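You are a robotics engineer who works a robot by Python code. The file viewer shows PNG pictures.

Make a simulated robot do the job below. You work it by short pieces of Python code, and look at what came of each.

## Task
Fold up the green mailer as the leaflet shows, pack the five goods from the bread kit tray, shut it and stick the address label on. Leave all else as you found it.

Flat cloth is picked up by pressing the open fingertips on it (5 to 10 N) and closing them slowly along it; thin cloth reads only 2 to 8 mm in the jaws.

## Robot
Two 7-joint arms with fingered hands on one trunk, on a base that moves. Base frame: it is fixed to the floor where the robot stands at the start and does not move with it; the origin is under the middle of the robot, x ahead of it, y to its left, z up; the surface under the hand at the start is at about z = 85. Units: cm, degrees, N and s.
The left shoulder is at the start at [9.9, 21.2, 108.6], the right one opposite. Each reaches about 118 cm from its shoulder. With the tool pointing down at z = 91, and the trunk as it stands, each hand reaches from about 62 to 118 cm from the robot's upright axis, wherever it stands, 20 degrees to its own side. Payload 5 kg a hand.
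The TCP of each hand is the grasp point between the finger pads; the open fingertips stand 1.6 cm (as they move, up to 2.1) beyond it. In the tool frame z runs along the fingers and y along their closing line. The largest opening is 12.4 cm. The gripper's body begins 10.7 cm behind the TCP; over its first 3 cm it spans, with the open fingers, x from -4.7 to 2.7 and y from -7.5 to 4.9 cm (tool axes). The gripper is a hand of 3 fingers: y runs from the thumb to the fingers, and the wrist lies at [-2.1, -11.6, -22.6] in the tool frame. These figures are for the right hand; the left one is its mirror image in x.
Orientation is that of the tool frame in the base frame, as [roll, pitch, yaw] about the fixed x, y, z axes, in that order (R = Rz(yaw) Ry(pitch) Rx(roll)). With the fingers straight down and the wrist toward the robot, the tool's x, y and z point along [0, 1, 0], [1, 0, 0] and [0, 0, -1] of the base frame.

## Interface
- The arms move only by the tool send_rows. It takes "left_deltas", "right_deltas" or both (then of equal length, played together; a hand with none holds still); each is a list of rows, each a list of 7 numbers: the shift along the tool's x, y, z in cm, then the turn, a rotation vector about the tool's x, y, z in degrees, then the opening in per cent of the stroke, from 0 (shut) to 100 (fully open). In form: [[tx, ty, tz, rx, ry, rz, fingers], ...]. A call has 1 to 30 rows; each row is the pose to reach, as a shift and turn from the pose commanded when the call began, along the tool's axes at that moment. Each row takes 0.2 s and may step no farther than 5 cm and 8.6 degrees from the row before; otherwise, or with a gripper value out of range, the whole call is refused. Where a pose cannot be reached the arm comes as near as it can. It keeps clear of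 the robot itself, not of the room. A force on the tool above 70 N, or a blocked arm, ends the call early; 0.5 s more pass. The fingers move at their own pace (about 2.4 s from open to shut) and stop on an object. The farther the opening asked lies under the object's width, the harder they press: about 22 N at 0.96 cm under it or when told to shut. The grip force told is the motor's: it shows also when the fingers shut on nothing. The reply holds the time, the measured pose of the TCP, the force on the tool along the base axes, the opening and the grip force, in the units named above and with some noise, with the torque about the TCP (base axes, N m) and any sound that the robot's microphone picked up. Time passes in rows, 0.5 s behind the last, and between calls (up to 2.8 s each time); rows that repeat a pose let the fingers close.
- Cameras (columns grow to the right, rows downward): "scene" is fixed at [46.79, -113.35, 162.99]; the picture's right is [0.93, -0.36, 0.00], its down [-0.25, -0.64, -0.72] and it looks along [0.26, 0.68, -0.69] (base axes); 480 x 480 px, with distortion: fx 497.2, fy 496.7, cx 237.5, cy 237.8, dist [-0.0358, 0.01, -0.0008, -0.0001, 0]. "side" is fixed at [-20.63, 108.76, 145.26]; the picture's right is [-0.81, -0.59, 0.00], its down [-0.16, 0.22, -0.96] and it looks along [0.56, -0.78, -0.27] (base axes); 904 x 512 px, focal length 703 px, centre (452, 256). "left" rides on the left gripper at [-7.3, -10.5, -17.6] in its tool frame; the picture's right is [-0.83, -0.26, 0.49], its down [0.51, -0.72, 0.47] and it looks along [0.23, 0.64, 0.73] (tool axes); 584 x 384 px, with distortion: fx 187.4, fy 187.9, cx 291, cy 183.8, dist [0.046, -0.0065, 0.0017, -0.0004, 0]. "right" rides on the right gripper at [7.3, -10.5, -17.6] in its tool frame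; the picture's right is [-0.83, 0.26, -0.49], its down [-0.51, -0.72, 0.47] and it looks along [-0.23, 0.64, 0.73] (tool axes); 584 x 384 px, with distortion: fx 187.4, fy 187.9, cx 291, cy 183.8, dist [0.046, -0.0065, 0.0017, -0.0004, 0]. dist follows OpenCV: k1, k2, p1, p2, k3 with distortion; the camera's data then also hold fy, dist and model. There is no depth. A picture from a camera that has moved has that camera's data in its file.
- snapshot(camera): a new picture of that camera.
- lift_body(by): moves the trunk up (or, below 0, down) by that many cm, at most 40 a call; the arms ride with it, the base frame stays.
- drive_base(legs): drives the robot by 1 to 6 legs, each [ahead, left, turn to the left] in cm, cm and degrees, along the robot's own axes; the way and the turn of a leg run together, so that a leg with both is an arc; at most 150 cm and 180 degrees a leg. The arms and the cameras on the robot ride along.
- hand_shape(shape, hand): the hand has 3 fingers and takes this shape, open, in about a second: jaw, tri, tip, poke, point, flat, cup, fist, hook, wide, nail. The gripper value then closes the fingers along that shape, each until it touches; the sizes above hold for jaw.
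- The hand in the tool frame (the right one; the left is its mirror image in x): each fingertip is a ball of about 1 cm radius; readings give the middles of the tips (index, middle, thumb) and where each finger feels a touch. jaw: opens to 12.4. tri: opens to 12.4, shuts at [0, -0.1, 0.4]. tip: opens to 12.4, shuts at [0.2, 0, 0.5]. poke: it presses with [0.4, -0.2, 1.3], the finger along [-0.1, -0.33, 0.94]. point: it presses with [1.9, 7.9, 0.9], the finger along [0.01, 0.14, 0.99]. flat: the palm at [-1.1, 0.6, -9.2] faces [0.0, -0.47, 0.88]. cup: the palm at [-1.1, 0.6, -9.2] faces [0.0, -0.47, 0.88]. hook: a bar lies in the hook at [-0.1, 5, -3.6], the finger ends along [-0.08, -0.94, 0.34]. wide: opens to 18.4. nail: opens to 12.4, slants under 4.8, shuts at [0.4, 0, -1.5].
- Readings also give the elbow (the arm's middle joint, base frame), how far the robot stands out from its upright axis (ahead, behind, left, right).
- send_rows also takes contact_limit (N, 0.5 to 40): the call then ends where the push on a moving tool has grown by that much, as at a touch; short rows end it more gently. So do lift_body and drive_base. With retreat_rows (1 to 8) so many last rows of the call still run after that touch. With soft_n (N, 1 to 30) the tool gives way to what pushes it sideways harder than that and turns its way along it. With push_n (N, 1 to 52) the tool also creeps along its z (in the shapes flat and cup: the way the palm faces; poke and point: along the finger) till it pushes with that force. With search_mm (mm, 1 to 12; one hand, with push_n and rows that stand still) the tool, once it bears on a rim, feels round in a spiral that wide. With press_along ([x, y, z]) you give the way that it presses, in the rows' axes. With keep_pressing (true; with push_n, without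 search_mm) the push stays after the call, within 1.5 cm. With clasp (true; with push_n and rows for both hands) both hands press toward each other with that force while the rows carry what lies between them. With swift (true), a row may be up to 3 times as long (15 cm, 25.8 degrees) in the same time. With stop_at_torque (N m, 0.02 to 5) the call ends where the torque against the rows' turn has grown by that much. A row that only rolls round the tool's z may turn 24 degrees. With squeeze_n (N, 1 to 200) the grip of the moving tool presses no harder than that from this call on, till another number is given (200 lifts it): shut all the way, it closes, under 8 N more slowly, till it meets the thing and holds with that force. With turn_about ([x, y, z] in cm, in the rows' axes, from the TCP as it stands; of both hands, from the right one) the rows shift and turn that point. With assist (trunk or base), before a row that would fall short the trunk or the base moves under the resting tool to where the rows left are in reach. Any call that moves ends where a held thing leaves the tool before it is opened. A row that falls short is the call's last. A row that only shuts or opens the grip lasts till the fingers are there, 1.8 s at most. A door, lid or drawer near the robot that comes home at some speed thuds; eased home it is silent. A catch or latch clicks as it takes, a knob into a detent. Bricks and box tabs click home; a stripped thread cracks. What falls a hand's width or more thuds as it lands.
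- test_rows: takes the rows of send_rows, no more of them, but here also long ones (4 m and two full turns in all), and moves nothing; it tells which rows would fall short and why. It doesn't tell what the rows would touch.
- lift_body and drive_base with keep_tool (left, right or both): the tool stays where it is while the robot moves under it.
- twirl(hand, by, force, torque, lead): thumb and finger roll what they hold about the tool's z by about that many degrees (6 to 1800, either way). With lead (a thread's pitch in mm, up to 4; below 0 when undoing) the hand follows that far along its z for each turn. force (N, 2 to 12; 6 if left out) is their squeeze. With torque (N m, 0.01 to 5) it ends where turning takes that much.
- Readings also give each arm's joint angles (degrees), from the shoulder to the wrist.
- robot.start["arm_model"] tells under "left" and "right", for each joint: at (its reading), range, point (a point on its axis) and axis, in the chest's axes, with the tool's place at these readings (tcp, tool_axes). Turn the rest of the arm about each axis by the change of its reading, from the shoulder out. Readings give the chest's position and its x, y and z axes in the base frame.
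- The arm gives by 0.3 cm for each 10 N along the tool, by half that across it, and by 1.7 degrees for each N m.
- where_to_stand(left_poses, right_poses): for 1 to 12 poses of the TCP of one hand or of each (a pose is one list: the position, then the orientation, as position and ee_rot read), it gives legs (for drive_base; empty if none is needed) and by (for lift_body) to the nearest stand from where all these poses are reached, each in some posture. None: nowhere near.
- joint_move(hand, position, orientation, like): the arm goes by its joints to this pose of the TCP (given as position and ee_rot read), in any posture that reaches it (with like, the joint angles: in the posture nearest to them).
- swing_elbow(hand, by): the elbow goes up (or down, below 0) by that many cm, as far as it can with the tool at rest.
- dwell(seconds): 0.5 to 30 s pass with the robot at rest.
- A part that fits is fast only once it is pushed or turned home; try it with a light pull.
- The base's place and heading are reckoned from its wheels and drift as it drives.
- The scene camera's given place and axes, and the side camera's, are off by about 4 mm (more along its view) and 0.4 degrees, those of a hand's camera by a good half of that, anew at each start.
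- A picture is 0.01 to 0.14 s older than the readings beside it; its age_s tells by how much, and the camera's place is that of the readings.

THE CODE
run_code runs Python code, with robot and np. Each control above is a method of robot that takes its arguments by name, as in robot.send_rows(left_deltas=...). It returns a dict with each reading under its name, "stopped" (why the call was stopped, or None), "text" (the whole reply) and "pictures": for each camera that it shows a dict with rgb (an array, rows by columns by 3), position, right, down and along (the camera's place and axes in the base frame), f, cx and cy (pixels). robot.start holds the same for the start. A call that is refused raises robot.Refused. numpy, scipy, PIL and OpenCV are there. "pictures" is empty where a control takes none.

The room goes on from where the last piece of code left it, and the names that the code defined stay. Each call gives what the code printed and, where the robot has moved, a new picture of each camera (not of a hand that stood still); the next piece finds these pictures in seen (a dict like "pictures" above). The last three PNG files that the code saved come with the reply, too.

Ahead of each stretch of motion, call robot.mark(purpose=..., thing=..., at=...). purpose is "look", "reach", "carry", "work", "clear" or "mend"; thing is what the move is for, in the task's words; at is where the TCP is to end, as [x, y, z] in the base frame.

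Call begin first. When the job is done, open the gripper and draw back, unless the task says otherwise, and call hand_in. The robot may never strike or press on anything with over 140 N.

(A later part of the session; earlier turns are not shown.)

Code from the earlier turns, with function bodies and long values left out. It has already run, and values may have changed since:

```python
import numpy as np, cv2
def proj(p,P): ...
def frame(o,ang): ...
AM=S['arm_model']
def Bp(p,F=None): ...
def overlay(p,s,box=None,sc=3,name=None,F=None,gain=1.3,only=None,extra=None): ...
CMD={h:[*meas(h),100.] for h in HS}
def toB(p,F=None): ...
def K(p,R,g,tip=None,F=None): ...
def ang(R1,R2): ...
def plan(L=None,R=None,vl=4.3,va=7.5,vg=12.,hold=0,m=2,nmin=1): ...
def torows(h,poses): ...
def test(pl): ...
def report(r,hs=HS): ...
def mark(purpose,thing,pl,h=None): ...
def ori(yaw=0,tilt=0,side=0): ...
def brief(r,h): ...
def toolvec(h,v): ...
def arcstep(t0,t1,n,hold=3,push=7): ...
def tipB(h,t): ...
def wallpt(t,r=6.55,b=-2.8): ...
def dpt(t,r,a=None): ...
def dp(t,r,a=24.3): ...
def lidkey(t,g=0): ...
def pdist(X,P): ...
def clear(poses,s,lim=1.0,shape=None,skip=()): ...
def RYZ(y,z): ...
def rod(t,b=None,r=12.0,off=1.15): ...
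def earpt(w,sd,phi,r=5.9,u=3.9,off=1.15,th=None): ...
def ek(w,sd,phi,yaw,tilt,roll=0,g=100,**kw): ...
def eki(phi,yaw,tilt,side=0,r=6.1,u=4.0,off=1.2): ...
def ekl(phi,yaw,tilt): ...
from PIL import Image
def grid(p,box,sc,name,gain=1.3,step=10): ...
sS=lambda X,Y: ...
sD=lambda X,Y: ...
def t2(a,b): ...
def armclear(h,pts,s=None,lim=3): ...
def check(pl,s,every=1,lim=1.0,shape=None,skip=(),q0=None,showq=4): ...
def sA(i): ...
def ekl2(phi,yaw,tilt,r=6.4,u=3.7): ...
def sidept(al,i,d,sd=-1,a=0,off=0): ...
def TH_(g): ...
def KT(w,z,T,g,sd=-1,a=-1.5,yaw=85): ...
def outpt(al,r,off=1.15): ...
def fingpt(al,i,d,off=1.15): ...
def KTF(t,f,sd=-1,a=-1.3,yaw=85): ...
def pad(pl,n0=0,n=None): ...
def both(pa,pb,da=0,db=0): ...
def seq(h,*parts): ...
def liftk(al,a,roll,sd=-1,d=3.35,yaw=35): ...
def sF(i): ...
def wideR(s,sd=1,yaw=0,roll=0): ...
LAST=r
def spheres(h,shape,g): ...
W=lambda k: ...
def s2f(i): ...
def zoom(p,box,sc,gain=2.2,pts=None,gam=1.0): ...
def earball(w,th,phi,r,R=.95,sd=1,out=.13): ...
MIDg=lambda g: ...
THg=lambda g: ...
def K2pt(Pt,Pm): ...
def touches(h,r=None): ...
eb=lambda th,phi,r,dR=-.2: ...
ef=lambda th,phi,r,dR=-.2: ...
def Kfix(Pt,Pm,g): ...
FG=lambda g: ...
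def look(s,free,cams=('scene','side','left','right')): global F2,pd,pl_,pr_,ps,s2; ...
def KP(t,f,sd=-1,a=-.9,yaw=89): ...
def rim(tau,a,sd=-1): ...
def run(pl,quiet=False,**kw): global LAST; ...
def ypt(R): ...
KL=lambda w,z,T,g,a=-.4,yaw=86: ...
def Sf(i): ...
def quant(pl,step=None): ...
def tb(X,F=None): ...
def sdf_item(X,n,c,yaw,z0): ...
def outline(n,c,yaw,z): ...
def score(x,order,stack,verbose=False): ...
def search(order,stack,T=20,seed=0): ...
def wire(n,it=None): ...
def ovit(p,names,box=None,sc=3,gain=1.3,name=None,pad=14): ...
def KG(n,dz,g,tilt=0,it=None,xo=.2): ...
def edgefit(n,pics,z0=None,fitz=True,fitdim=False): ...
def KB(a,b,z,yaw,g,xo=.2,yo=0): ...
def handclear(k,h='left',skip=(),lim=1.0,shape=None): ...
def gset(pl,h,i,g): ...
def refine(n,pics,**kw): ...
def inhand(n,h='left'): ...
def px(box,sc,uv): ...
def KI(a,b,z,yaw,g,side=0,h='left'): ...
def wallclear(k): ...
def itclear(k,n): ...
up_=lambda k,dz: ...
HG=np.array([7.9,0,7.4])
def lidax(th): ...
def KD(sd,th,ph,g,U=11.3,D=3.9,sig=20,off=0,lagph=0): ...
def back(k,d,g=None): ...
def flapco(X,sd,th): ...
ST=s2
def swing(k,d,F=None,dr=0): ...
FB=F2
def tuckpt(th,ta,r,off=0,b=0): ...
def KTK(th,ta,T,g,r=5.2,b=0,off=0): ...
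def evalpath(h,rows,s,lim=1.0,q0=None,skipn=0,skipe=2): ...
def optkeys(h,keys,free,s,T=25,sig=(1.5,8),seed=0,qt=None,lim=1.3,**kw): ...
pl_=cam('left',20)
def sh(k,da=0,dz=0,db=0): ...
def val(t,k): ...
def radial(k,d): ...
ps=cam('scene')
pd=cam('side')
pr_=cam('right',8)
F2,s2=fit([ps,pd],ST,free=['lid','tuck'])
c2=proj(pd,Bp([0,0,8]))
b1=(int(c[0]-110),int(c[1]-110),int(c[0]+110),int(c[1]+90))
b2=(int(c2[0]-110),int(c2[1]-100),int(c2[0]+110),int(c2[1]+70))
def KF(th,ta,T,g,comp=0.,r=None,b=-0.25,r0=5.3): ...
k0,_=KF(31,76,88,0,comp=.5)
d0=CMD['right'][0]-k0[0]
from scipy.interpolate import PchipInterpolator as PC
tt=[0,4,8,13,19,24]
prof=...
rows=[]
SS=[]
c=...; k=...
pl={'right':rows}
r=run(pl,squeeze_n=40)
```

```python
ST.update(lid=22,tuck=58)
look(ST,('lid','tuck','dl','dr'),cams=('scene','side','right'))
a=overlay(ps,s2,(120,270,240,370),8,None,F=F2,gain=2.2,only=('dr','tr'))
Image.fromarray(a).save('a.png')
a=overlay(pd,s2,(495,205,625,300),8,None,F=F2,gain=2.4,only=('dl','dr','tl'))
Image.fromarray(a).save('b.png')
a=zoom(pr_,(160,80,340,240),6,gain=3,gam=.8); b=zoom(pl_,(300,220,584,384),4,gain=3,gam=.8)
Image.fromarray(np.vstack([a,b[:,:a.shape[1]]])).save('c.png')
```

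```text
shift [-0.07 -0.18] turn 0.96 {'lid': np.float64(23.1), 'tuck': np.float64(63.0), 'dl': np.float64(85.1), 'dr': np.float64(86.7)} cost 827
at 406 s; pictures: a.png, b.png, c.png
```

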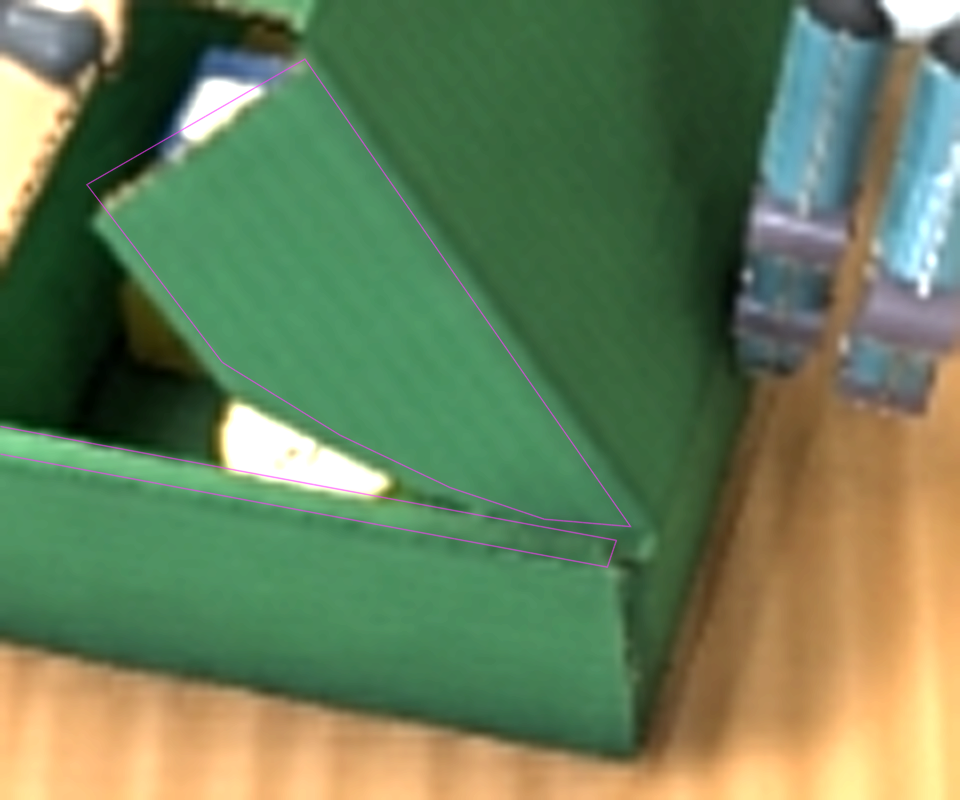

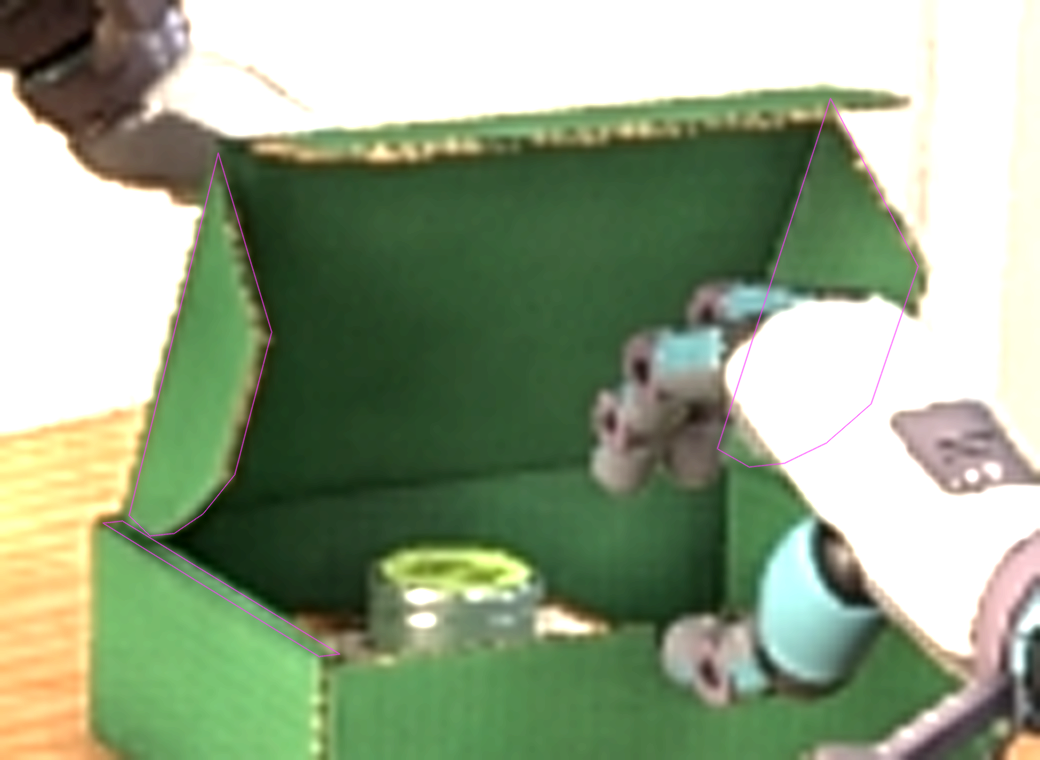

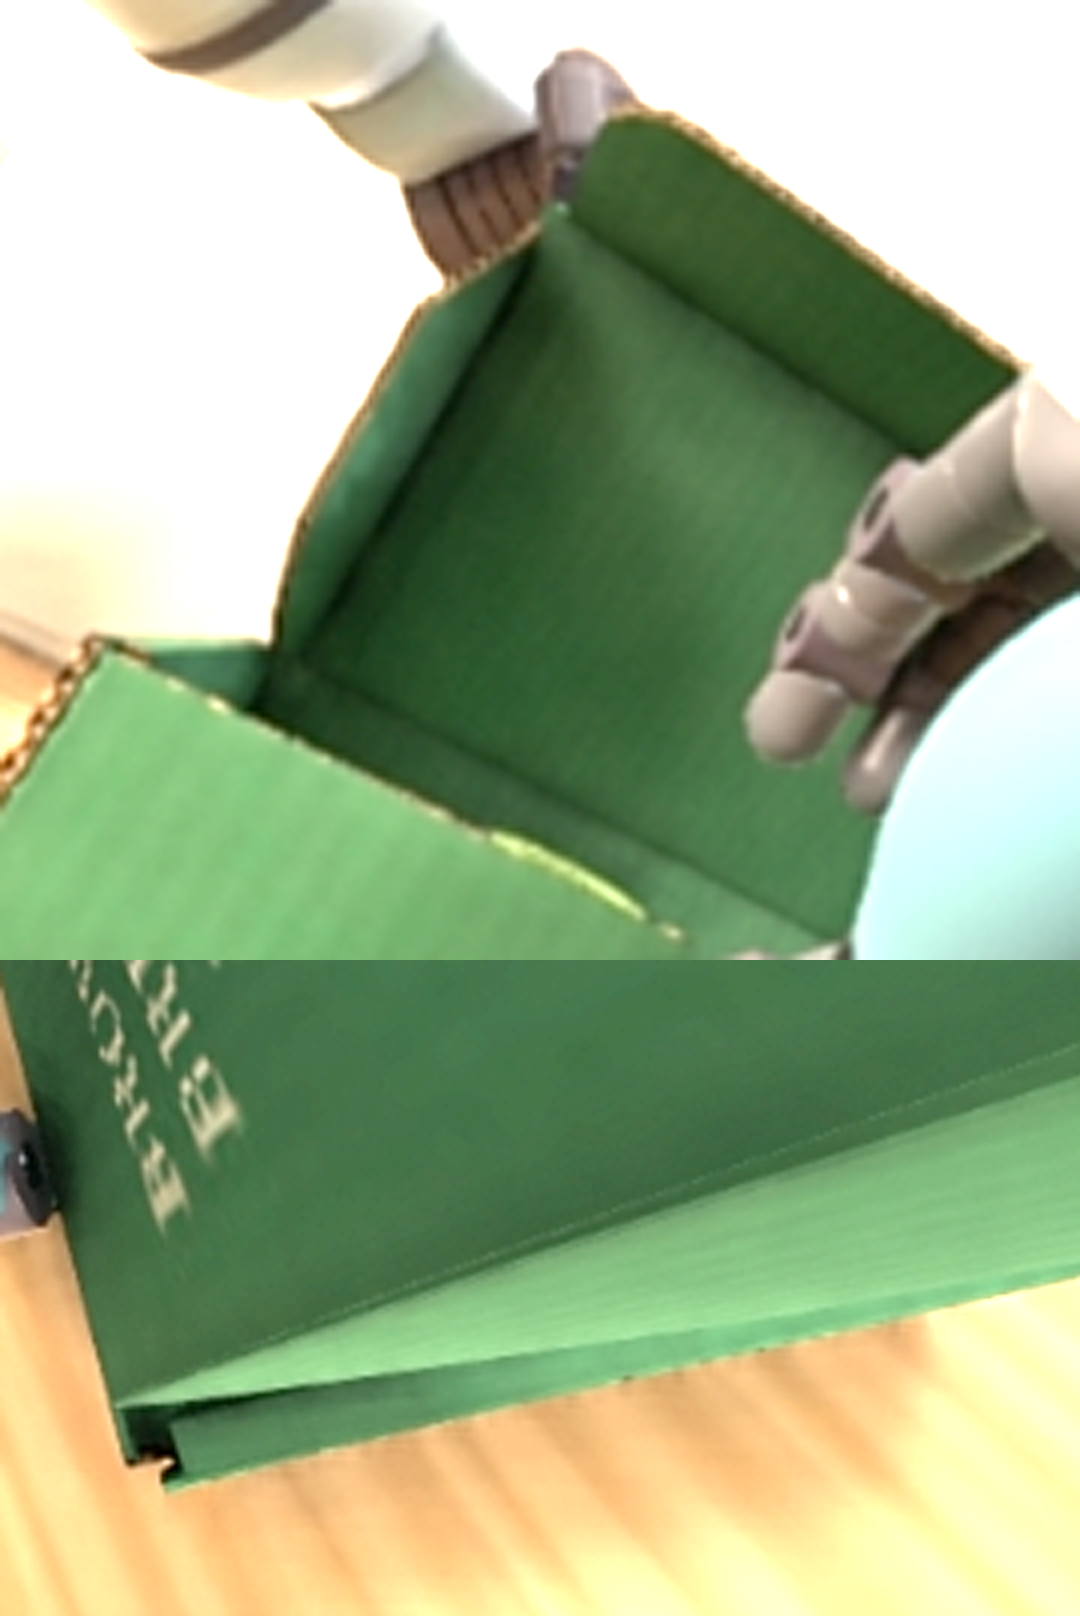

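```python
ST.update(lid=22,tuck=59,dl=86,dr=86)
def STR(th,ta,r,U,gap=0.,b=0.,pre=0.,sq=0.,ot=1.0,of=1.0):
    u,n=lidax(th); Pt=tuckpt(th,ta,r,ot,b); Pf=HG+u*U-n*(of+gap)+[0,b,0]
    v=Pf-Pt; D=np.linalg.norm(v); T_=np.degrees(np.arctan2(v[2],v[0]))+np.degrees(.1/D)
    g=(D-sq-2.03)/12.22*100; M=(Pt+Pf)/2; w=HG+[0,b,0]-M; M=M+w/np.linalg.norm(w)*pre
    return K(M,ori(0,T_),g,tip=(0,0,.44)),T_
for a in [(22,59,4.5,11,0),(22,59,4.5,13,2.5),(35,68,4.3,12,1.2),(45,78,4.1,11,0),(57,105,3.7,11.2,0),(70,104,3.7,11.2,0)]:
    k,T_=STR(*a); print(a,toB(k[0]).round(1),round(T_),round(k[2]))
for T0 in (-35,-25,-15):
    k3=K(tuckpt(22,59,4.5,2.5),ori(0,T0),52,tip=TH_(52))
    ks=[K((-12.5,0,19),ori(0,35),45),K((-6,0,28.5),ori(0,(35+T0)/2-8),52),k3]
    pl=plan(R=ks); print('T0',T0,len(pl['right'])); check(pl,ST,every=3,lim=1.5,showq=3)
print(AM['right']['range'])
```

```text
(22, 59, 4.5, 11, 0) [ 1.5 -0.  21. ] -38 55
(22, 59, 4.5, 13, 2.5) [ 2.2 -0.  22.5] -17 56
(35, 68, 4.3, 12, 1.2) [-1.2  0.  19.7] -10 51
(45, 78, 4.1, 11, 0) [-3.   0.  16.8] -7 48
(57, 105, 3.7, 11.2, 0) [-4.2  0.  13.9] 17 36
(70, 104, 3.7, 11.2, 0) [-5.3 -0.  11. ] 29 36
T0 -35 15
0  r[-9.   0.1 10.9] g35  q[29, 29, -85, 126, -68, -78, 83] elb[-45. -45.  11.] | 
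3  r[-12.5   0.   18.5] g45  q[30, 24, -77, 142, -42, -92, 59] elb[-42. -41.  10.] | 
6  r[-10.6  -0.   24.9] g50  q[37, 10, -58, 143, -11, -115, 45] elb[-33. -32.  11.] | 
9  r[-6.3  0.  28.5] g52  IKERR q[53, 6, -49, 130, 23, -115, 54] elb[-22. -31.  20.] | 
12  r[-0.7  0.  25.2] g52  q[70, 14, -60, 109, 58, -114, 67] elb[-16. -39.  31.] | r.midtip/lid:0.3 r.midtip/tuck:0.3
14  r[ 1.7  0.  22.7] g52  q[70, 12, -61, 100, 61, -114, 63] elb[-16. -37.  31.] | r.idxtip/lid:0.8 r.thtip/tuck:1.4 l.palm1/r.idx2:3.4
T0 -25 14
0  r[-9.   0.1 10.8] g35  q[29, 29, -85, 125, -68, -77, 83] elb[-45. -45.  11.] | 
3  r[-12.5   0.   18.3] g44  q[30, 24, -77, 142, -43, -91, 60] elb[-43. -42.  10.] | 
6  r[-10.5  -0.   25.1] g50  q[37, 10, -59, 143, -12, -114, 45] elb[-33. -32.  11.] | 
9  r[-5.7  0.  28.5] g52  IKERR q[49, 3, -46, 131, 15, -115, 47] elb[-24. -28.  17.] | 
12  r[ 1.1  0.  24.2] g52  q[67, 13, -58, 110, 50, -114, 63] elb[-17. -38.  29.] | 
13  r[ 2.   0.  23.3] g52  q[67, 13, -58, 106, 51, -114, 62] elb[-17. -37.  29.] | r.thtip/tuck:1.4
T0 -15 12
0  r[-9.1  0.1 10.9] g35  q[29, 29, -85, 126, -68, -78, 83] elb[-45. -45.  11.] | 
3  r[-12.5   0.   18.8] g45  q[30, 23, -76, 142, -40, -93, 58] elb[-42. -41.  10.] | 
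6  r[-9.2  0.  26.8] g51  IKERR q[38, 6, -54, 142, -9, -115, 41] elb[-32. -29.  12.] | 
9  r[-1.3 -0.  26.5] g52  IKERR q[53, 6, -47, 122, 24, -115, 50] elb[-22. -31.  20.] | 
11  r[ 2.2  0.  24. ] g52  q[61, 11, -54, 113, 37, -115, 58] elb[-19. -36.  25.] | r.thtip/tuck:1.4
[[-66.0, 170.0], [-23.0, 147.0], [-147.0, 147.0], [2.0, 144.0], [-164.0, 164.0], [-115.0, 115.0], [-172.0, 172.0]]
at 406 s; pictures: none, as the robot has not moved
```

```python
def STR(th,ta,r,U,gap=0.,b=0.,pre=0.,sq=0.,ot=1.0,of=1.0,side=0):
    u,n=lidax(th); Pt=tuckpt(th,ta,r,ot,b); Pf=HG+u*U-n*(of+gap)+[0,b,0]
    v=Pf-Pt; D=np.linalg.norm(v); T_=np.degrees(np.arctan2(v[2],v[0]))+np.degrees(.1/D)
    g=(D-sq-2.03)/12.22*100; M=(Pt+Pf)/2; w=HG+[0,b,0]-M; M=M+w/np.linalg.norm(w)*pre
    return K(M,ori(0,T_,side),g,tip=(0,0,.44)),T_
print(ori(0,0,15).round(2))
for sd in (0,-15,15,-25):
  for T0 in (-20,):
    k3=K(tuckpt(22,59,4.5,2.5),ori(0,T0,sd),52,tip=TH_(52))
    ks=[K((-12.5,0,19),ori(0,42,sd/2),45),K((-6.5,0,28.5),ori(0,15,sd),52),k3]
    pl=plan(R=ks); print('T0',T0,'side',sd,len(pl['right'])); check(pl,ST,every=3,lim=1.5,showq=3); test(pl)
```

```text
[[ 0.    1.    0.  ]
 [ 0.97  0.    0.26]
 [ 0.26  0.   -0.97]]
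T0 -20 side 0 13
0  r[-9.1  0.1 10.9] g35  q[29, 29, -85, 125, -69, -78, 83] elb[-45. -45.  11.] | 
3  r[-12.3  -0.   20.6] g46  q[30, 23, -76, 143, -43, -92, 58] elb[-42. -41.  10.] | 
6  r[-6.9 -0.  28.4] g52  q[41, 7, -54, 140, -9, -115, 42] elb[-30. -30.  13.] | 
9  r[-1.6  0.  27.6] g52  IKERR q[53, 6, -48, 124, 21, -115, 50] elb[-22. -31.  20.] | 
12  r[ 2.1 -0.  23.7] g52  q[63, 12, -55, 110, 44, -115, 60] elb[-18. -36.  27.] | r.thtip/tuck:1.4
n 13 test: right hand would fall short: row 5, 6, 7, 10, 11, 12, 13 (row 5: joint 4 at its end (1 is at the shoulder); short by 3.0 cm and 6.0 degrees; another posture of the arm reaches the last pose; with assist the robot looks for a place from which the rows are in reach)
right fingertips at the last pose, as now bent (base frame): [[62.7, -51.3, 107.2], [61.5, -53.3, 107.2], [57.5, -48.9, 109.4]]
T0 -20 side -15 13
0  r[-9.1  0.1 10.9] g36  q[29, 29, -85, 125, -69, -78, 82] elb[-45. -45.  11.] | 
3  r[-12.3  -0.   20.5] g46  q[29, 18, -77, 140, -50, -98, 50] elb[-42. -36.   9.] | 
6  r[-7.1  0.  28.4] g52  IKERR q[31, -6, -54, 136, -36, -115, 16] elb[-35. -19.   9.] | 
9  r[-1.7  0.  27.5] g52  IKERR q[29, -23, -33, 120, -41, -115, -9] elb[-35.  -5.  13.] | 
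12  r[ 2.1  0.1 23.7] g52  IKERR q[35, -23, -24, 106, -38, -115, -11] elb[-31.  -7.  15.] | r.thtip/tuck:1.4
n 13 test: right hand would fall short: row 10, 11, 12, 13 (row 10: joint 2, 6 at its end (1 is at the shoulder); short by 2.0 cm and 8.0 degrees; another posture of the arm reaches the last pose; with assist the robot looks for a place from which the rows are in reach)
right fingertips at the last pose, as now bent (base frame): [[62.6, -51.3, 107.0], [61.6, -53.4, 107.6], [57.5, -48.9, 109.4]]
T0 -20 side 15 13
0  r[-9.1  0.1 10.9] g36  q[29, 30, -85, 126, -69, -77, 84] elb[-45. -45.  12.] | 
3  r[-12.3  -0.   20.5] g46  IKERR q[33, 29, -77, 144, -37, -84, 67] elb[-42. -46.  13.] | 
6  r[-7.1  0.  28.4] g52  q[44, 20, -54, 144, 8, -101, 61] elb[-31. -41.  16.] | 
9  r[-1.7 -0.  27.5] g52  q[50, 13, -44, 127, 31, -110, 59] elb[-25. -36.  19.] | 
12  r[ 2.1 -0.1 23.7] g52  q[51, 9, -41, 113, 40, -113, 57] elb[-23. -34.  19.] | r.thtip/tuck:1.4
n 13 test: right hand would fall short: row 4, 5, 6, 7, 8, 9, 10 (row 4: joint 4 at its end (1 is at the shoulder); short by 0.9 cm and 2.0 degrees; another posture of the arm reaches the last pose; with assist the robot looks for a place from which the rows are in reach)
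right fingertips at the last pose, as now bent (base frame): [[62.8, -51.3, 107.4], [61.4, -53.2, 106.8], [57.5, -48.9, 109.4]]
T0 -20 side -25 14
0  r[-9.1  0.1 10.9] g35  q[29, 28, -85, 125, -69, -79, 82] elb[-45. -44.  11.] | 
3  r[-12.5   0.   19.4] g45  q[27, 17, -79, 138, -57, -98, 49] elb[-43. -36.   8.] | 
6  r[-8.5  0.  27.4] g51  q[31, -3, -62, 135, -48, -115, 16] elb[-36. -20.   9.] | 
9  r[-3.2  0.  28.1] g52  IKERR q[27, -23, -42, 122, -50, -115, -10] elb[-37.  -5.  12.] | 
12  r[ 1.5  0.1 24.5] g52  IKERR q[33, -23, -30, 106, -46, -115, -16] elb[-32.  -6.  14.] | 
13  r[ 2.1  0.1 23.7] g52  IKERR q[34, -23, -28, 104, -45, -115, -17] elb[-31.  -6.  14.] | r.thtip/tuck:1.4
n 14 test: right hand would fall short: row 11, 12, 13, 14 (row 11: joint 2, 6 at its end (1 is at the shoulder); short by 1.9 cm and 7.0 degrees; another posture of the arm reaches the last pose; with assist the robot looks for a place from which the rows are in reach)
right fingertips at the last pose, as now bent (base frame): [[62.5, -51.4, 106.9], [61.7, -53.4, 107.8], [57.5, -48.9, 109.4]]
at 406 s; pictures: scene, side
```

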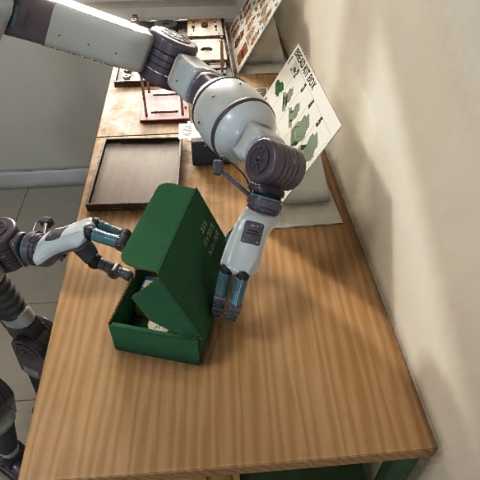

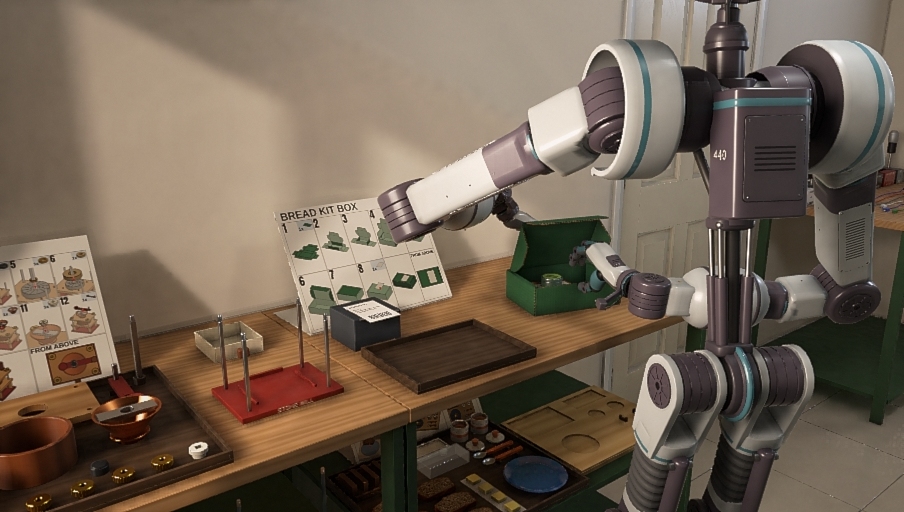

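```python
def tst(pl):
    n=len(next(iter(pl.values()))); idx=np.unique(np.round(np.linspace(0,n-1,min(n,30))).astype(int))
    return robot.test_rows(**{h+'_deltas':torows(h,[v[i] for i in idx]) for h,v in pl.items()})['text'].split('\n')[0]
res=[]
for sd,T0 in ((10,-15),(15,-18),(20,-18)):
    k3=K(tuckpt(22,59,4.5,2.5),ori(0,T0,sd),52,tip=TH_(52))
    for seed in (0,1):
        ks=optkeys('right',[K((-11,2,19),ori(0,30,5),45),K((-5.5,2,28),ori(0,8,sd),52),k3],[0,1],ST,T=8,seed=seed,lim=1.6)
        pl=plan(R=ks); t=tst(pl); print(sd,T0,len(pl['right']),[toB(k[0]).round(1).tolist() for k in ks],t); res.append((ks,t))
```

```text
right 49 tries 43.8 -> 11.6 [ 105.   26. -102.  115.   70.  -68.   89.]
10 -15 29 [[-16.8, 11.3, 20.6], [4.4, 0.8, 38.2], [2.2, -0.1, 24.0]] every row is in reach
right 80 tries 43.8 -> 11.8 [  54.   11.  -46.  115.   37. -112.   57.]
10 -15 15 [[-10.4, 2.3, 22.9], [-4.3, 5.4, 28.3], [2.2, -0.1, 24.0]] every row is in reach
right 53 tries 29.7 -> 14.3 [  51.   10.  -41.  114.   38. -112.   57.]
15 -18 17 [[-13.1, 2.0, 23.2], [-5.6, 3.3, 30.2], [2.2, -0.1, 23.8]] every row is in reach
right 68 tries 29.7 -> 15.7 [  50.    8.  -40.  114.   36. -113.   55.]
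15 -18 14 [[-11.4, 0.6, 19.3], [-6.2, 2.3, 26.4], [2.2, -0.1, 23.8]] right hand would fall short: row 7 (row 7: joint 4 at its end (1 is at the shoulder); short by 4.1 cm and 7.0 degrees; another posture of the arm reaches the last pose; with assist the robot looks for a place from which the rows are in reach)
right 55 tries 22.2 -> 13.3 [  47.    8.  -36.  115.   36. -111.   55.]
20 -18 18 [[-12.3, 2.0, 22.4], [-5.0, 1.8, 32.5], [2.2, -0.1, 23.8]] every row is in reach
right 83 tries 22.2 -> 11.6 [  45.    5.  -34.  115.   34. -113.   52.]
20 -18 14 [[-12.5, 2.0, 18.8], [-5.3, 3.4, 27.0], [2.2, -0.1, 23.8]] every row is in reach
at 406 s; pictures: scene, side
```

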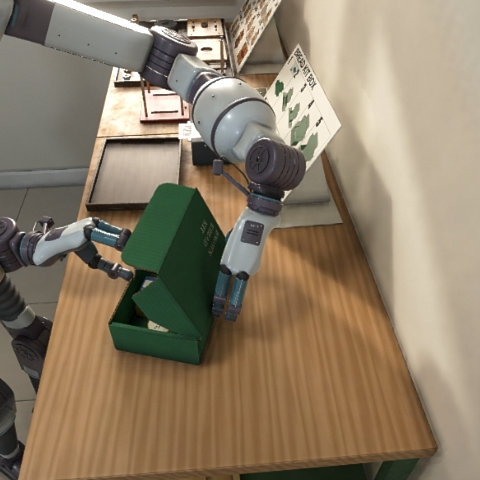

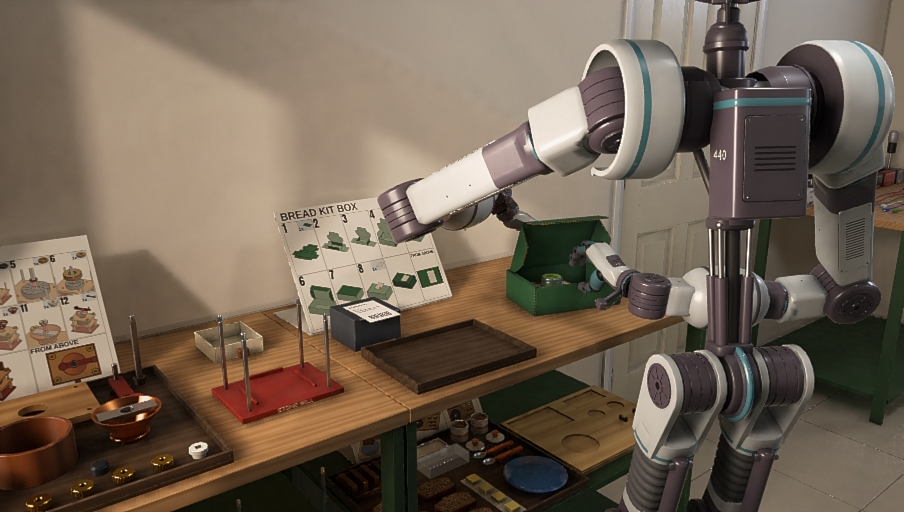

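```python
ks=res[1][0]
plA=plan(R=ks); check(plA,ST,every=2,lim=1.6,showq=4)
def strpath(tt,tab,n0=1):
    pf=PC(tt,np.array(tab,float)); rows=[];SS=[]
    for i in range(n0,tt[-1]+1):
        th,ta,r_,U,gap,pre,sq,sd=pf(i); k,T_=STR(th,ta,r_,U,gap,pre=pre,sq=sq,side=sd,of=1.0+.02*sd); rows.append(k); SS.append(dict(ST,lid=th,tuck=ta,T=T_))
    return rows,SS
rows,SS=strpath([0,6,12,17,23],[[22,59,4.5,13.6,2.6,0,0,10],[33,67,4.35,12.4,1.3,.1,0,8],[44,77,4.15,11.3,.1,.2,0,5],[50,91,3.9,11.1,0,.4,.2,2],[54,105,3.7,11.2,0,.6,.4,0]],0)
print([(round(s['T']),round(k[2])) for s,k in zip(SS,rows)])
rows2,SS2=strpath([0,10],[[54,105,3.7,11.2,0,.6,.4,0],[70,104,3.7,11.2,0,.6,.4,0]])
full={'right':plA['right']+rows+rows2}; SA=[ST]*len(plA['right'])+SS+SS2
check(full,lambda i:SA[i],every=4,lim=.8); print(tst(full))
```

```text
0  r[-8.7  0.2 11.1] g35  q[29, 28, -84, 125, -69, -78, 83] elb[-45. -44.  11.] | r.thtip/f:1.5
2  r[-10.1   1.2  17.9] g40  | 
4  r[-9.5  3.3 25. ] g48  q[32, 16, -69, 143, -34, -94, 59] elb[-38. -35.  10.] | 
6  r[-5.8  5.1 27.9] g51  | 
8  r[-1.6  5.  28.2] g52  q[44, 17, -52, 135, 12, -86, 57] elb[-30. -39.  16.] | 
10  r[ 0.6  3.4 27.1] g52  | 
12  r[ 1.9  1.2 25.2] g52  q[53, 12, -46, 119, 34, -107, 57] elb[-23. -36.  20.] | 
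14  r[ 2.2 -0.1 24. ] g52  q[54, 11, -46, 115, 37, -112, 57] elb[-22. -35.  21.] | r.thtip/tuck:1.4
[(-12, 55), (-12, 54), (-11, 53), (-11, 53), (-10, 52), (-10, 52), (-9, 51), (-9, 50), (-8, 50), (-8, 49), (-8, 49), (-7, 48), (-5, 47), (-4, 47), (-2, 45), (0, 44), (2, 42), (4, 41), (6, 39), (8, 38), (9, 37), (11, 35), (12, 34), (14, 33)]
0  r[-8.7  0.2 11.1] g35  q[29, 28, -84, 125, -69, -78, 83] elb[-45. -44.  11.] | 
4  r[-9.5  3.3 25. ] g48  q[32, 16, -69, 143, -34, -94, 59] elb[-38. -35.  10.] | 
8  r[-1.6  5.  28.2] g52  q[44, 17, -52, 135, 12, -86, 57] elb[-30. -39.  16.] | 
12  r[ 1.9  1.2 25.2] g52  q[53, 12, -46, 119, 34, -107, 57] elb[-23. -36.  20.] | 
16  r[ 1.6 -0.1 22.4] g54  q[53, 13, -48, 118, 33, -109, 57] elb[-24. -36.  20.] | r.thtip/tuck:-0.0
20  r[-0.3 -0.1 20.7] g52  q[51, 14, -50, 121, 30, -108, 58] elb[-25. -37.  19.] | r.thtip/tuck:-0.1
24  r[-2.  -0.1 18.6] g49  q[49, 15, -53, 123, 27, -107, 59] elb[-27. -38.  18.] | r.midtip/lid:0.5 r.thtip/tuck:-0.2
28  r[-2.9 -0.  16.7] g47  q[48, 17, -57, 126, 20, -105, 59] elb[-28. -39.  17.] | r.midtip/lid:0.0 r.thtip/tuck:-0.3
32  r[-3.2 -0.  15.3] g41  q[47, 19, -63, 128, 10, -102, 61] elb[-29. -40.  17.] | r.midtip/lid:-0.1 r.thtip/tuck:-0.5
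36  r[-3.3 -0.  14.5] g35  q[46, 21, -67, 129, 1, -99, 62] elb[-30. -41.  16.] | r.midtip/lid:-0.1 r.thtip/tuck:-0.7
40  r[-3.6 -0.  13.6] g33  q[44, 22, -71, 130, -7, -96, 64] elb[-32. -42.  16.] | r.idxtip/lid:-0.1 r.thtip/tuck:-0.8
44  r[-4.3 -0.  12.3] g33  q[42, 24, -75, 131, -17, -92, 67] elb[-34. -43.  15.] | r.idxtip/lid:-0.1 r.thtip/tuck:-0.8
48  r[-4.8 -0.  10.9] g33  q[40, 26, -79, 130, -27, -88, 70] elb[-36. -44.  15.] | r.midtip/lid:-0.1 r.thtip/tuck:-0.9
every row is in reach
at 406 s; pictures: scene, side
```

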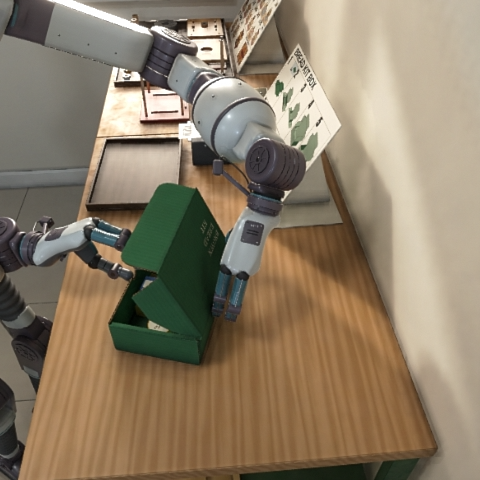

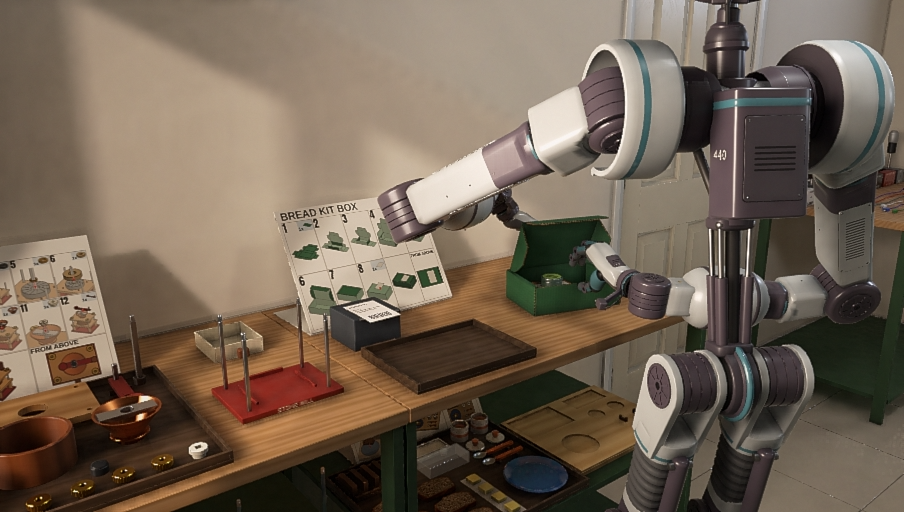

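```python
def qz(rows,g0,step=2.8):
    out=[];g=g0
    for p,R,x in rows:
        if abs(x-g)>=step*.75: g=g+np.sign(x-g)*max(step,abs(x-g))
        out.append((p,R,float(np.clip(g,0,100))))
    return out
plA=plan(R=[(k[0],k[1],g) for k,g in zip(ks,(46,54,54))]); plA['right']=qz(plA['right'],34)
robot.mark(purpose='mend',thing='green mailer: take a new hold on lid and tuck',at=[round(float(x),1) for x in plA['right'][-1][0]])
r=run(plA,quiet=True)
if not r['stopped']:
    pl={'right':qz(rows[:13],CMD['right'][2])}; print([round(k[2]) for k in pl['right']])
    mark('work','green mailer: lower the lid',pl); r=run(pl)
touches('right')
def lk(th,ta,cams=('scene','side')):
    look(dict(ST,lid=th,tuck=ta),('lid','tuck'),cams=cams)
    overlay(ps,s2,b1,4,'a.png',F=F2,gain=1.6,only=('lid','tuck','f','b'))
    overlay(pd,s2,b2,4,'b.png',F=F2,gain=1.6,only=('lid','tuck','f','b'))
    Image.fromarray(zoom(pr_,(0,0,584,384),2,gain=1.5)).save('c.png')
lk(44,77)
```

```text
[55, 55, 55, 55, 52, 52, 52, 52, 52, 49, 49, 49, 49]
t 412.6 stopped: None
left tcp [9.52 1.58 5.65] lag [ 0.07  0.08 -0.2 ] 0.2 F [ 0.4  0.7 -0.3] w 8.48 gf 0.0 elb [-15.  45.  30.] q [58, 46, -61, 92, 95, -66, -38]
   tips [[-0.82, 5.1, 0.45], [1.65, 5.08, 0.49], [0.01, -5.29, 0.47]] box [[9.04, -3.58, 5.38], [11.43, -3.36, 4.78], [8.99, 6.84, 5.21]]
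right tcp [-2.79 -0.08 17.26] lag [-0.   -0.04  0.17] 0.4 F [-1.  -0.9  2.7] w 5.53 gf 1.4 elb [-26. -41.  21.] q [54, 20, -62, 125, 27, -103, 66]
   tips [[0.92, 3.66, 0.49], [-1.43, 3.93, 0.54], [-0.03, -3.98, 0.36]] box [[0.82, 0.89, 16.54], [1.07, -1.45, 16.26], [-6.78, -0.09, 17.25]]
   >> right_touch: [-, [-2.13, 3.73, 1.64], [-0.06, -3.32, 1.1]]
   >> right joints allow a turn about the tool's z of: [80.0, -250.0]
mid ball [ 1.07 -1.45 16.26] touch-ball [-0.3  -0.6  -1.14]
th ball [-6.78 -0.09 17.25] touch-ball [ 0.59  0.04 -0.79]
meanF None
shift [-0.58 -0.24] turn 0.76 {'lid': np.float64(41.3), 'tuck': np.float64(85.0)} cost 124
at 413 s; pictures: scene, right, left, side, a.png, b.png, c.png
```

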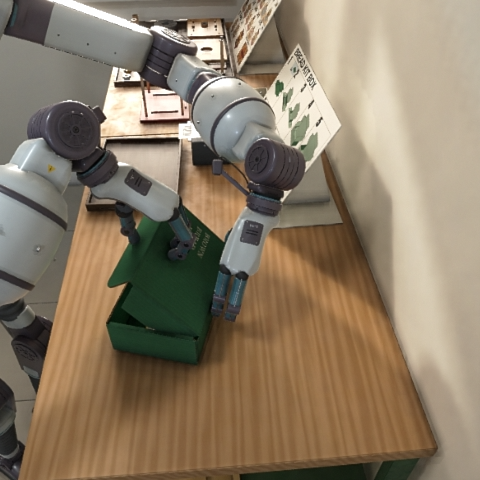

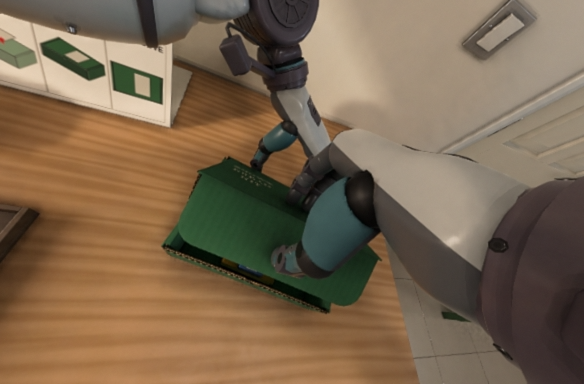

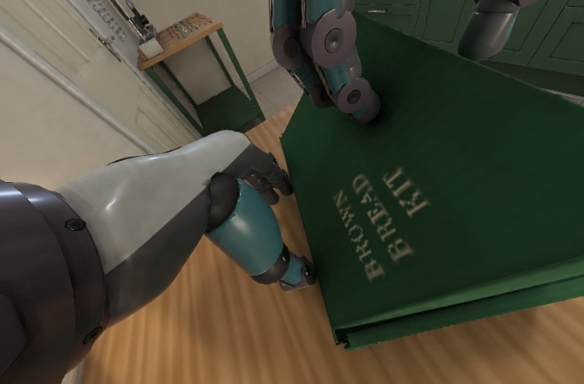

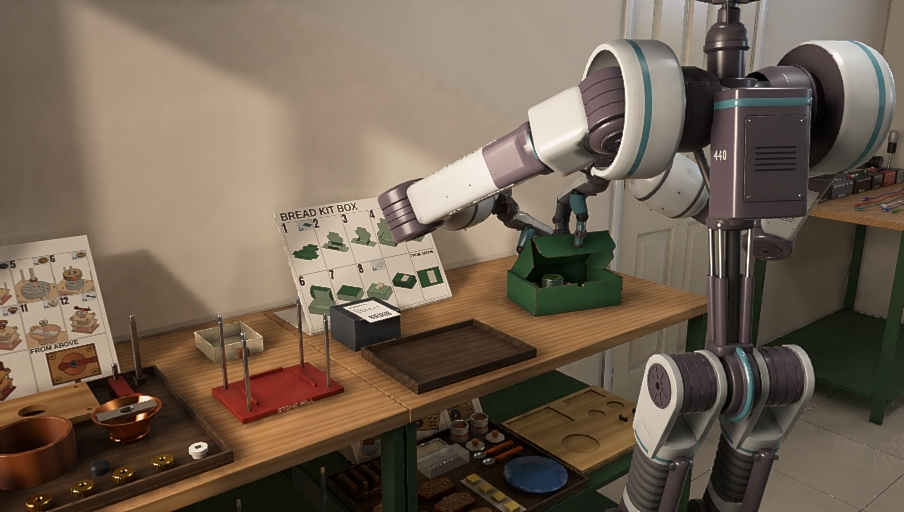

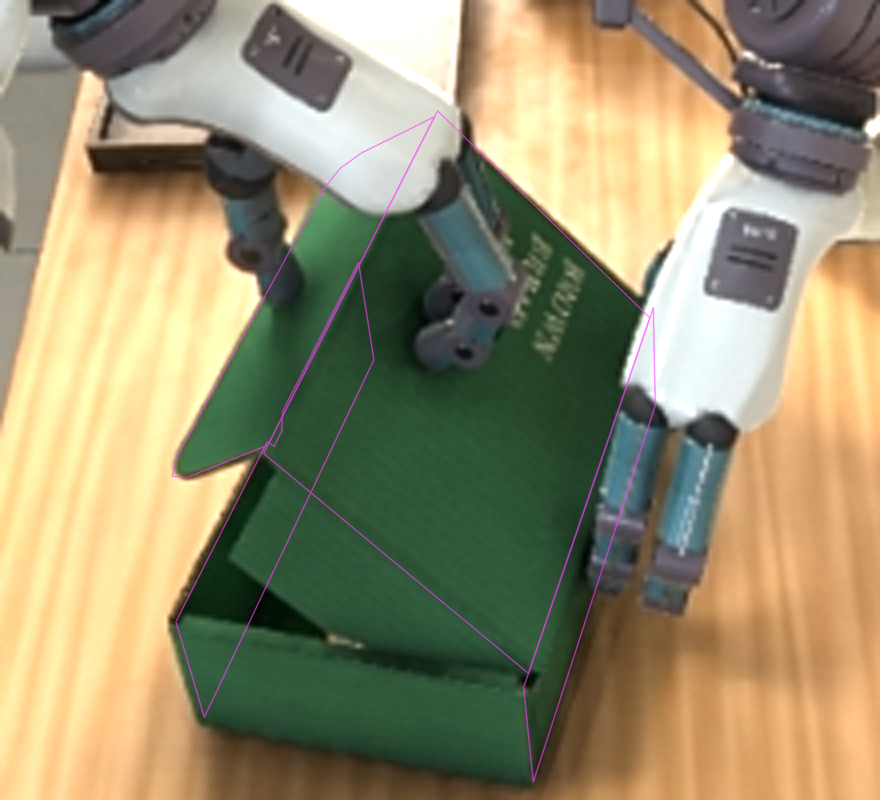

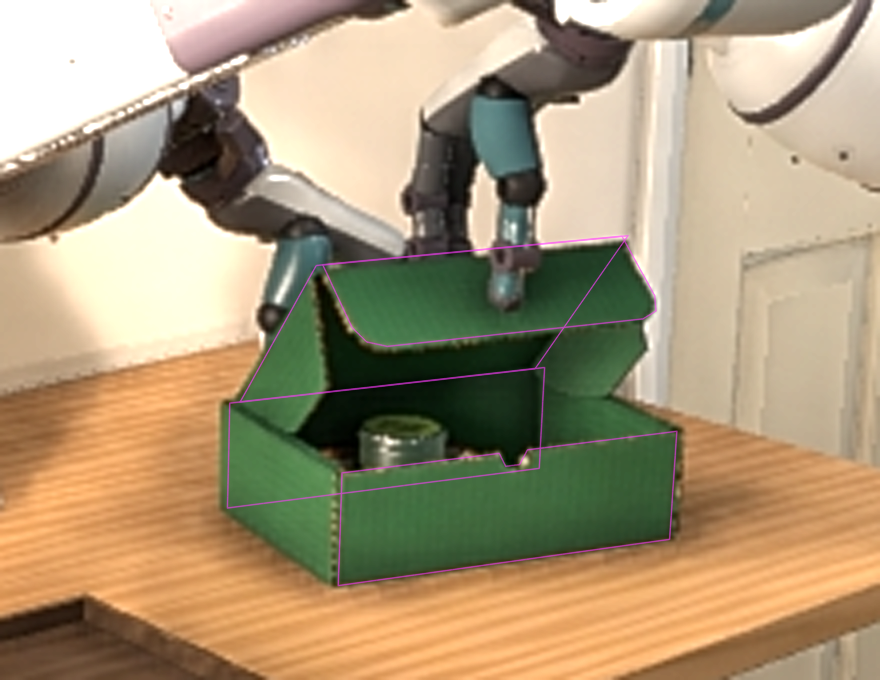

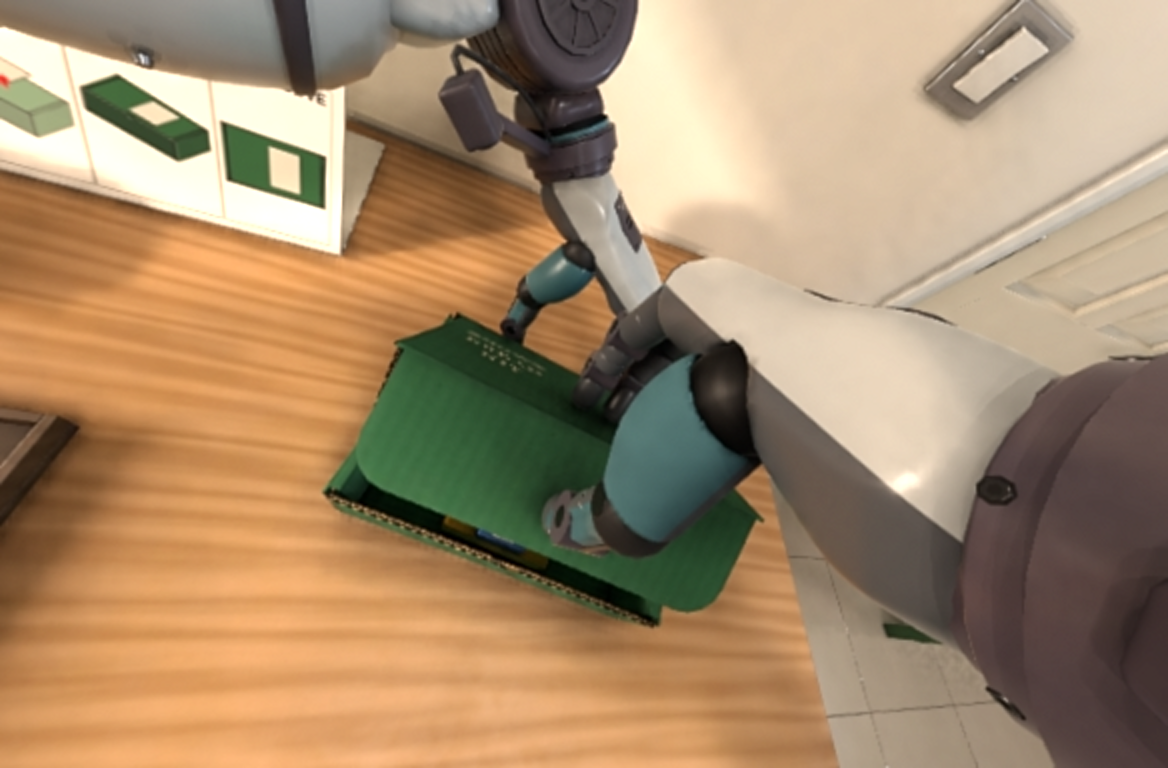

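```python
FB=frame(Bp([-0.42,0,0]),FB['ang']+0.4)
ST.update(lid=41.3,tuck=85)
rows,SS=strpath([0,6,12],[[41.5,85,4.3,10.9,0,.1,0,5],[48,97,4.05,10.9,0,.2,.1,2],[56,105,3.9,11.0,0,.25,.1,0]],0)
print(toB(rows[0][0]).round(2),rows[0][2],toB(CMD['right'][0]).round(2),ang(rows[0][1],CMD['right'][1]),[round(k[2],1) for k in rows],[round(s['T']) for s in SS])
d0=CMD['right'][0]-rows[0][0]
rows=[(k[0]+d0*max(0,1-i/6),k[1],k[2]) for i,k in enumerate(rows)][1:]
gs=[49,46,46,43,43,40,40,40,37,37,37,37]
pl={'right':[(k[0],k[1],float(g)) for k,g in zip(rows,gs)]}
mark('work','green mailer: fold the tuck in and lower the lid',pl); r=run(pl); touches('right'); lk(56,104)
```

```text
[-2.31 -0.04 17.11] 48.09343961974871 [-2.37 -0.02 17.09] 0.5158110017044744 [48.1, 46.8, 45.6, 44.4, 43.3, 42.3, 41.5, 40.7, 39.9, 39.1, 38.4, 37.7, 37.0] [-6, -4, -2, 0, 1, 3, 5, 7, 8, 10, 12, 14, 16]
t 415.5 stopped: None
left tcp [9.96 1.51 5.68] lag [ 0.08  0.08 -0.17] 0.2 F [-0.1 -0.2 -0.5] w 8.48 gf 0.0 elb [-14.  46.  30.] q [58, 46, -61, 92, 95, -66, -38]
   tips [[-0.82, 5.1, 0.45], [1.65, 5.08, 0.49], [0.01, -5.29, 0.47]] box [[9.44, -3.64, 5.41], [11.83, -3.43, 4.82], [9.46, 6.78, 5.24]]
right tcp [-3.91 -0.04 14.03] lag [-0.14 -0.04  0.21] 0.3 F [-2.4  0.5  2.9] w 4.74 gf 4.9 elb [-29. -44.  19.] q [50, 24, -76, 131, -3, -97, 70]
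   tips [[0.89, 3.11, 0.52], [-1.49, 3.46, 0.32], [0.06, -3.42, 0.43]] box [[-0.78, 0.85, 14.39], [-0.5, -1.53, 14.68], [-7.08, 0.01, 12.67]]
   >> right_touch: [[0.93, 2.54, 0.98], -, [0.04, -2.7, 0.97]]
   >> right joints allow a turn about the tool's z of: [80.0, -300.0]
idx ball [-0.78  0.85 14.39] touch-ball [-0.42  0.04 -0.6 ]
th ball [-7.080e+00  1.000e-02  1.267e+01] touch-ball [ 0.84 -0.02 -0.32]
meanF None
shift [ 0.02 -0.27] turn 0.09 {'lid': np.float64(54.9), 'tuck': np.float64(108.6)} cost 163
at 415 s; pictures: scene, right, side, a.png, b.png, c.png
```

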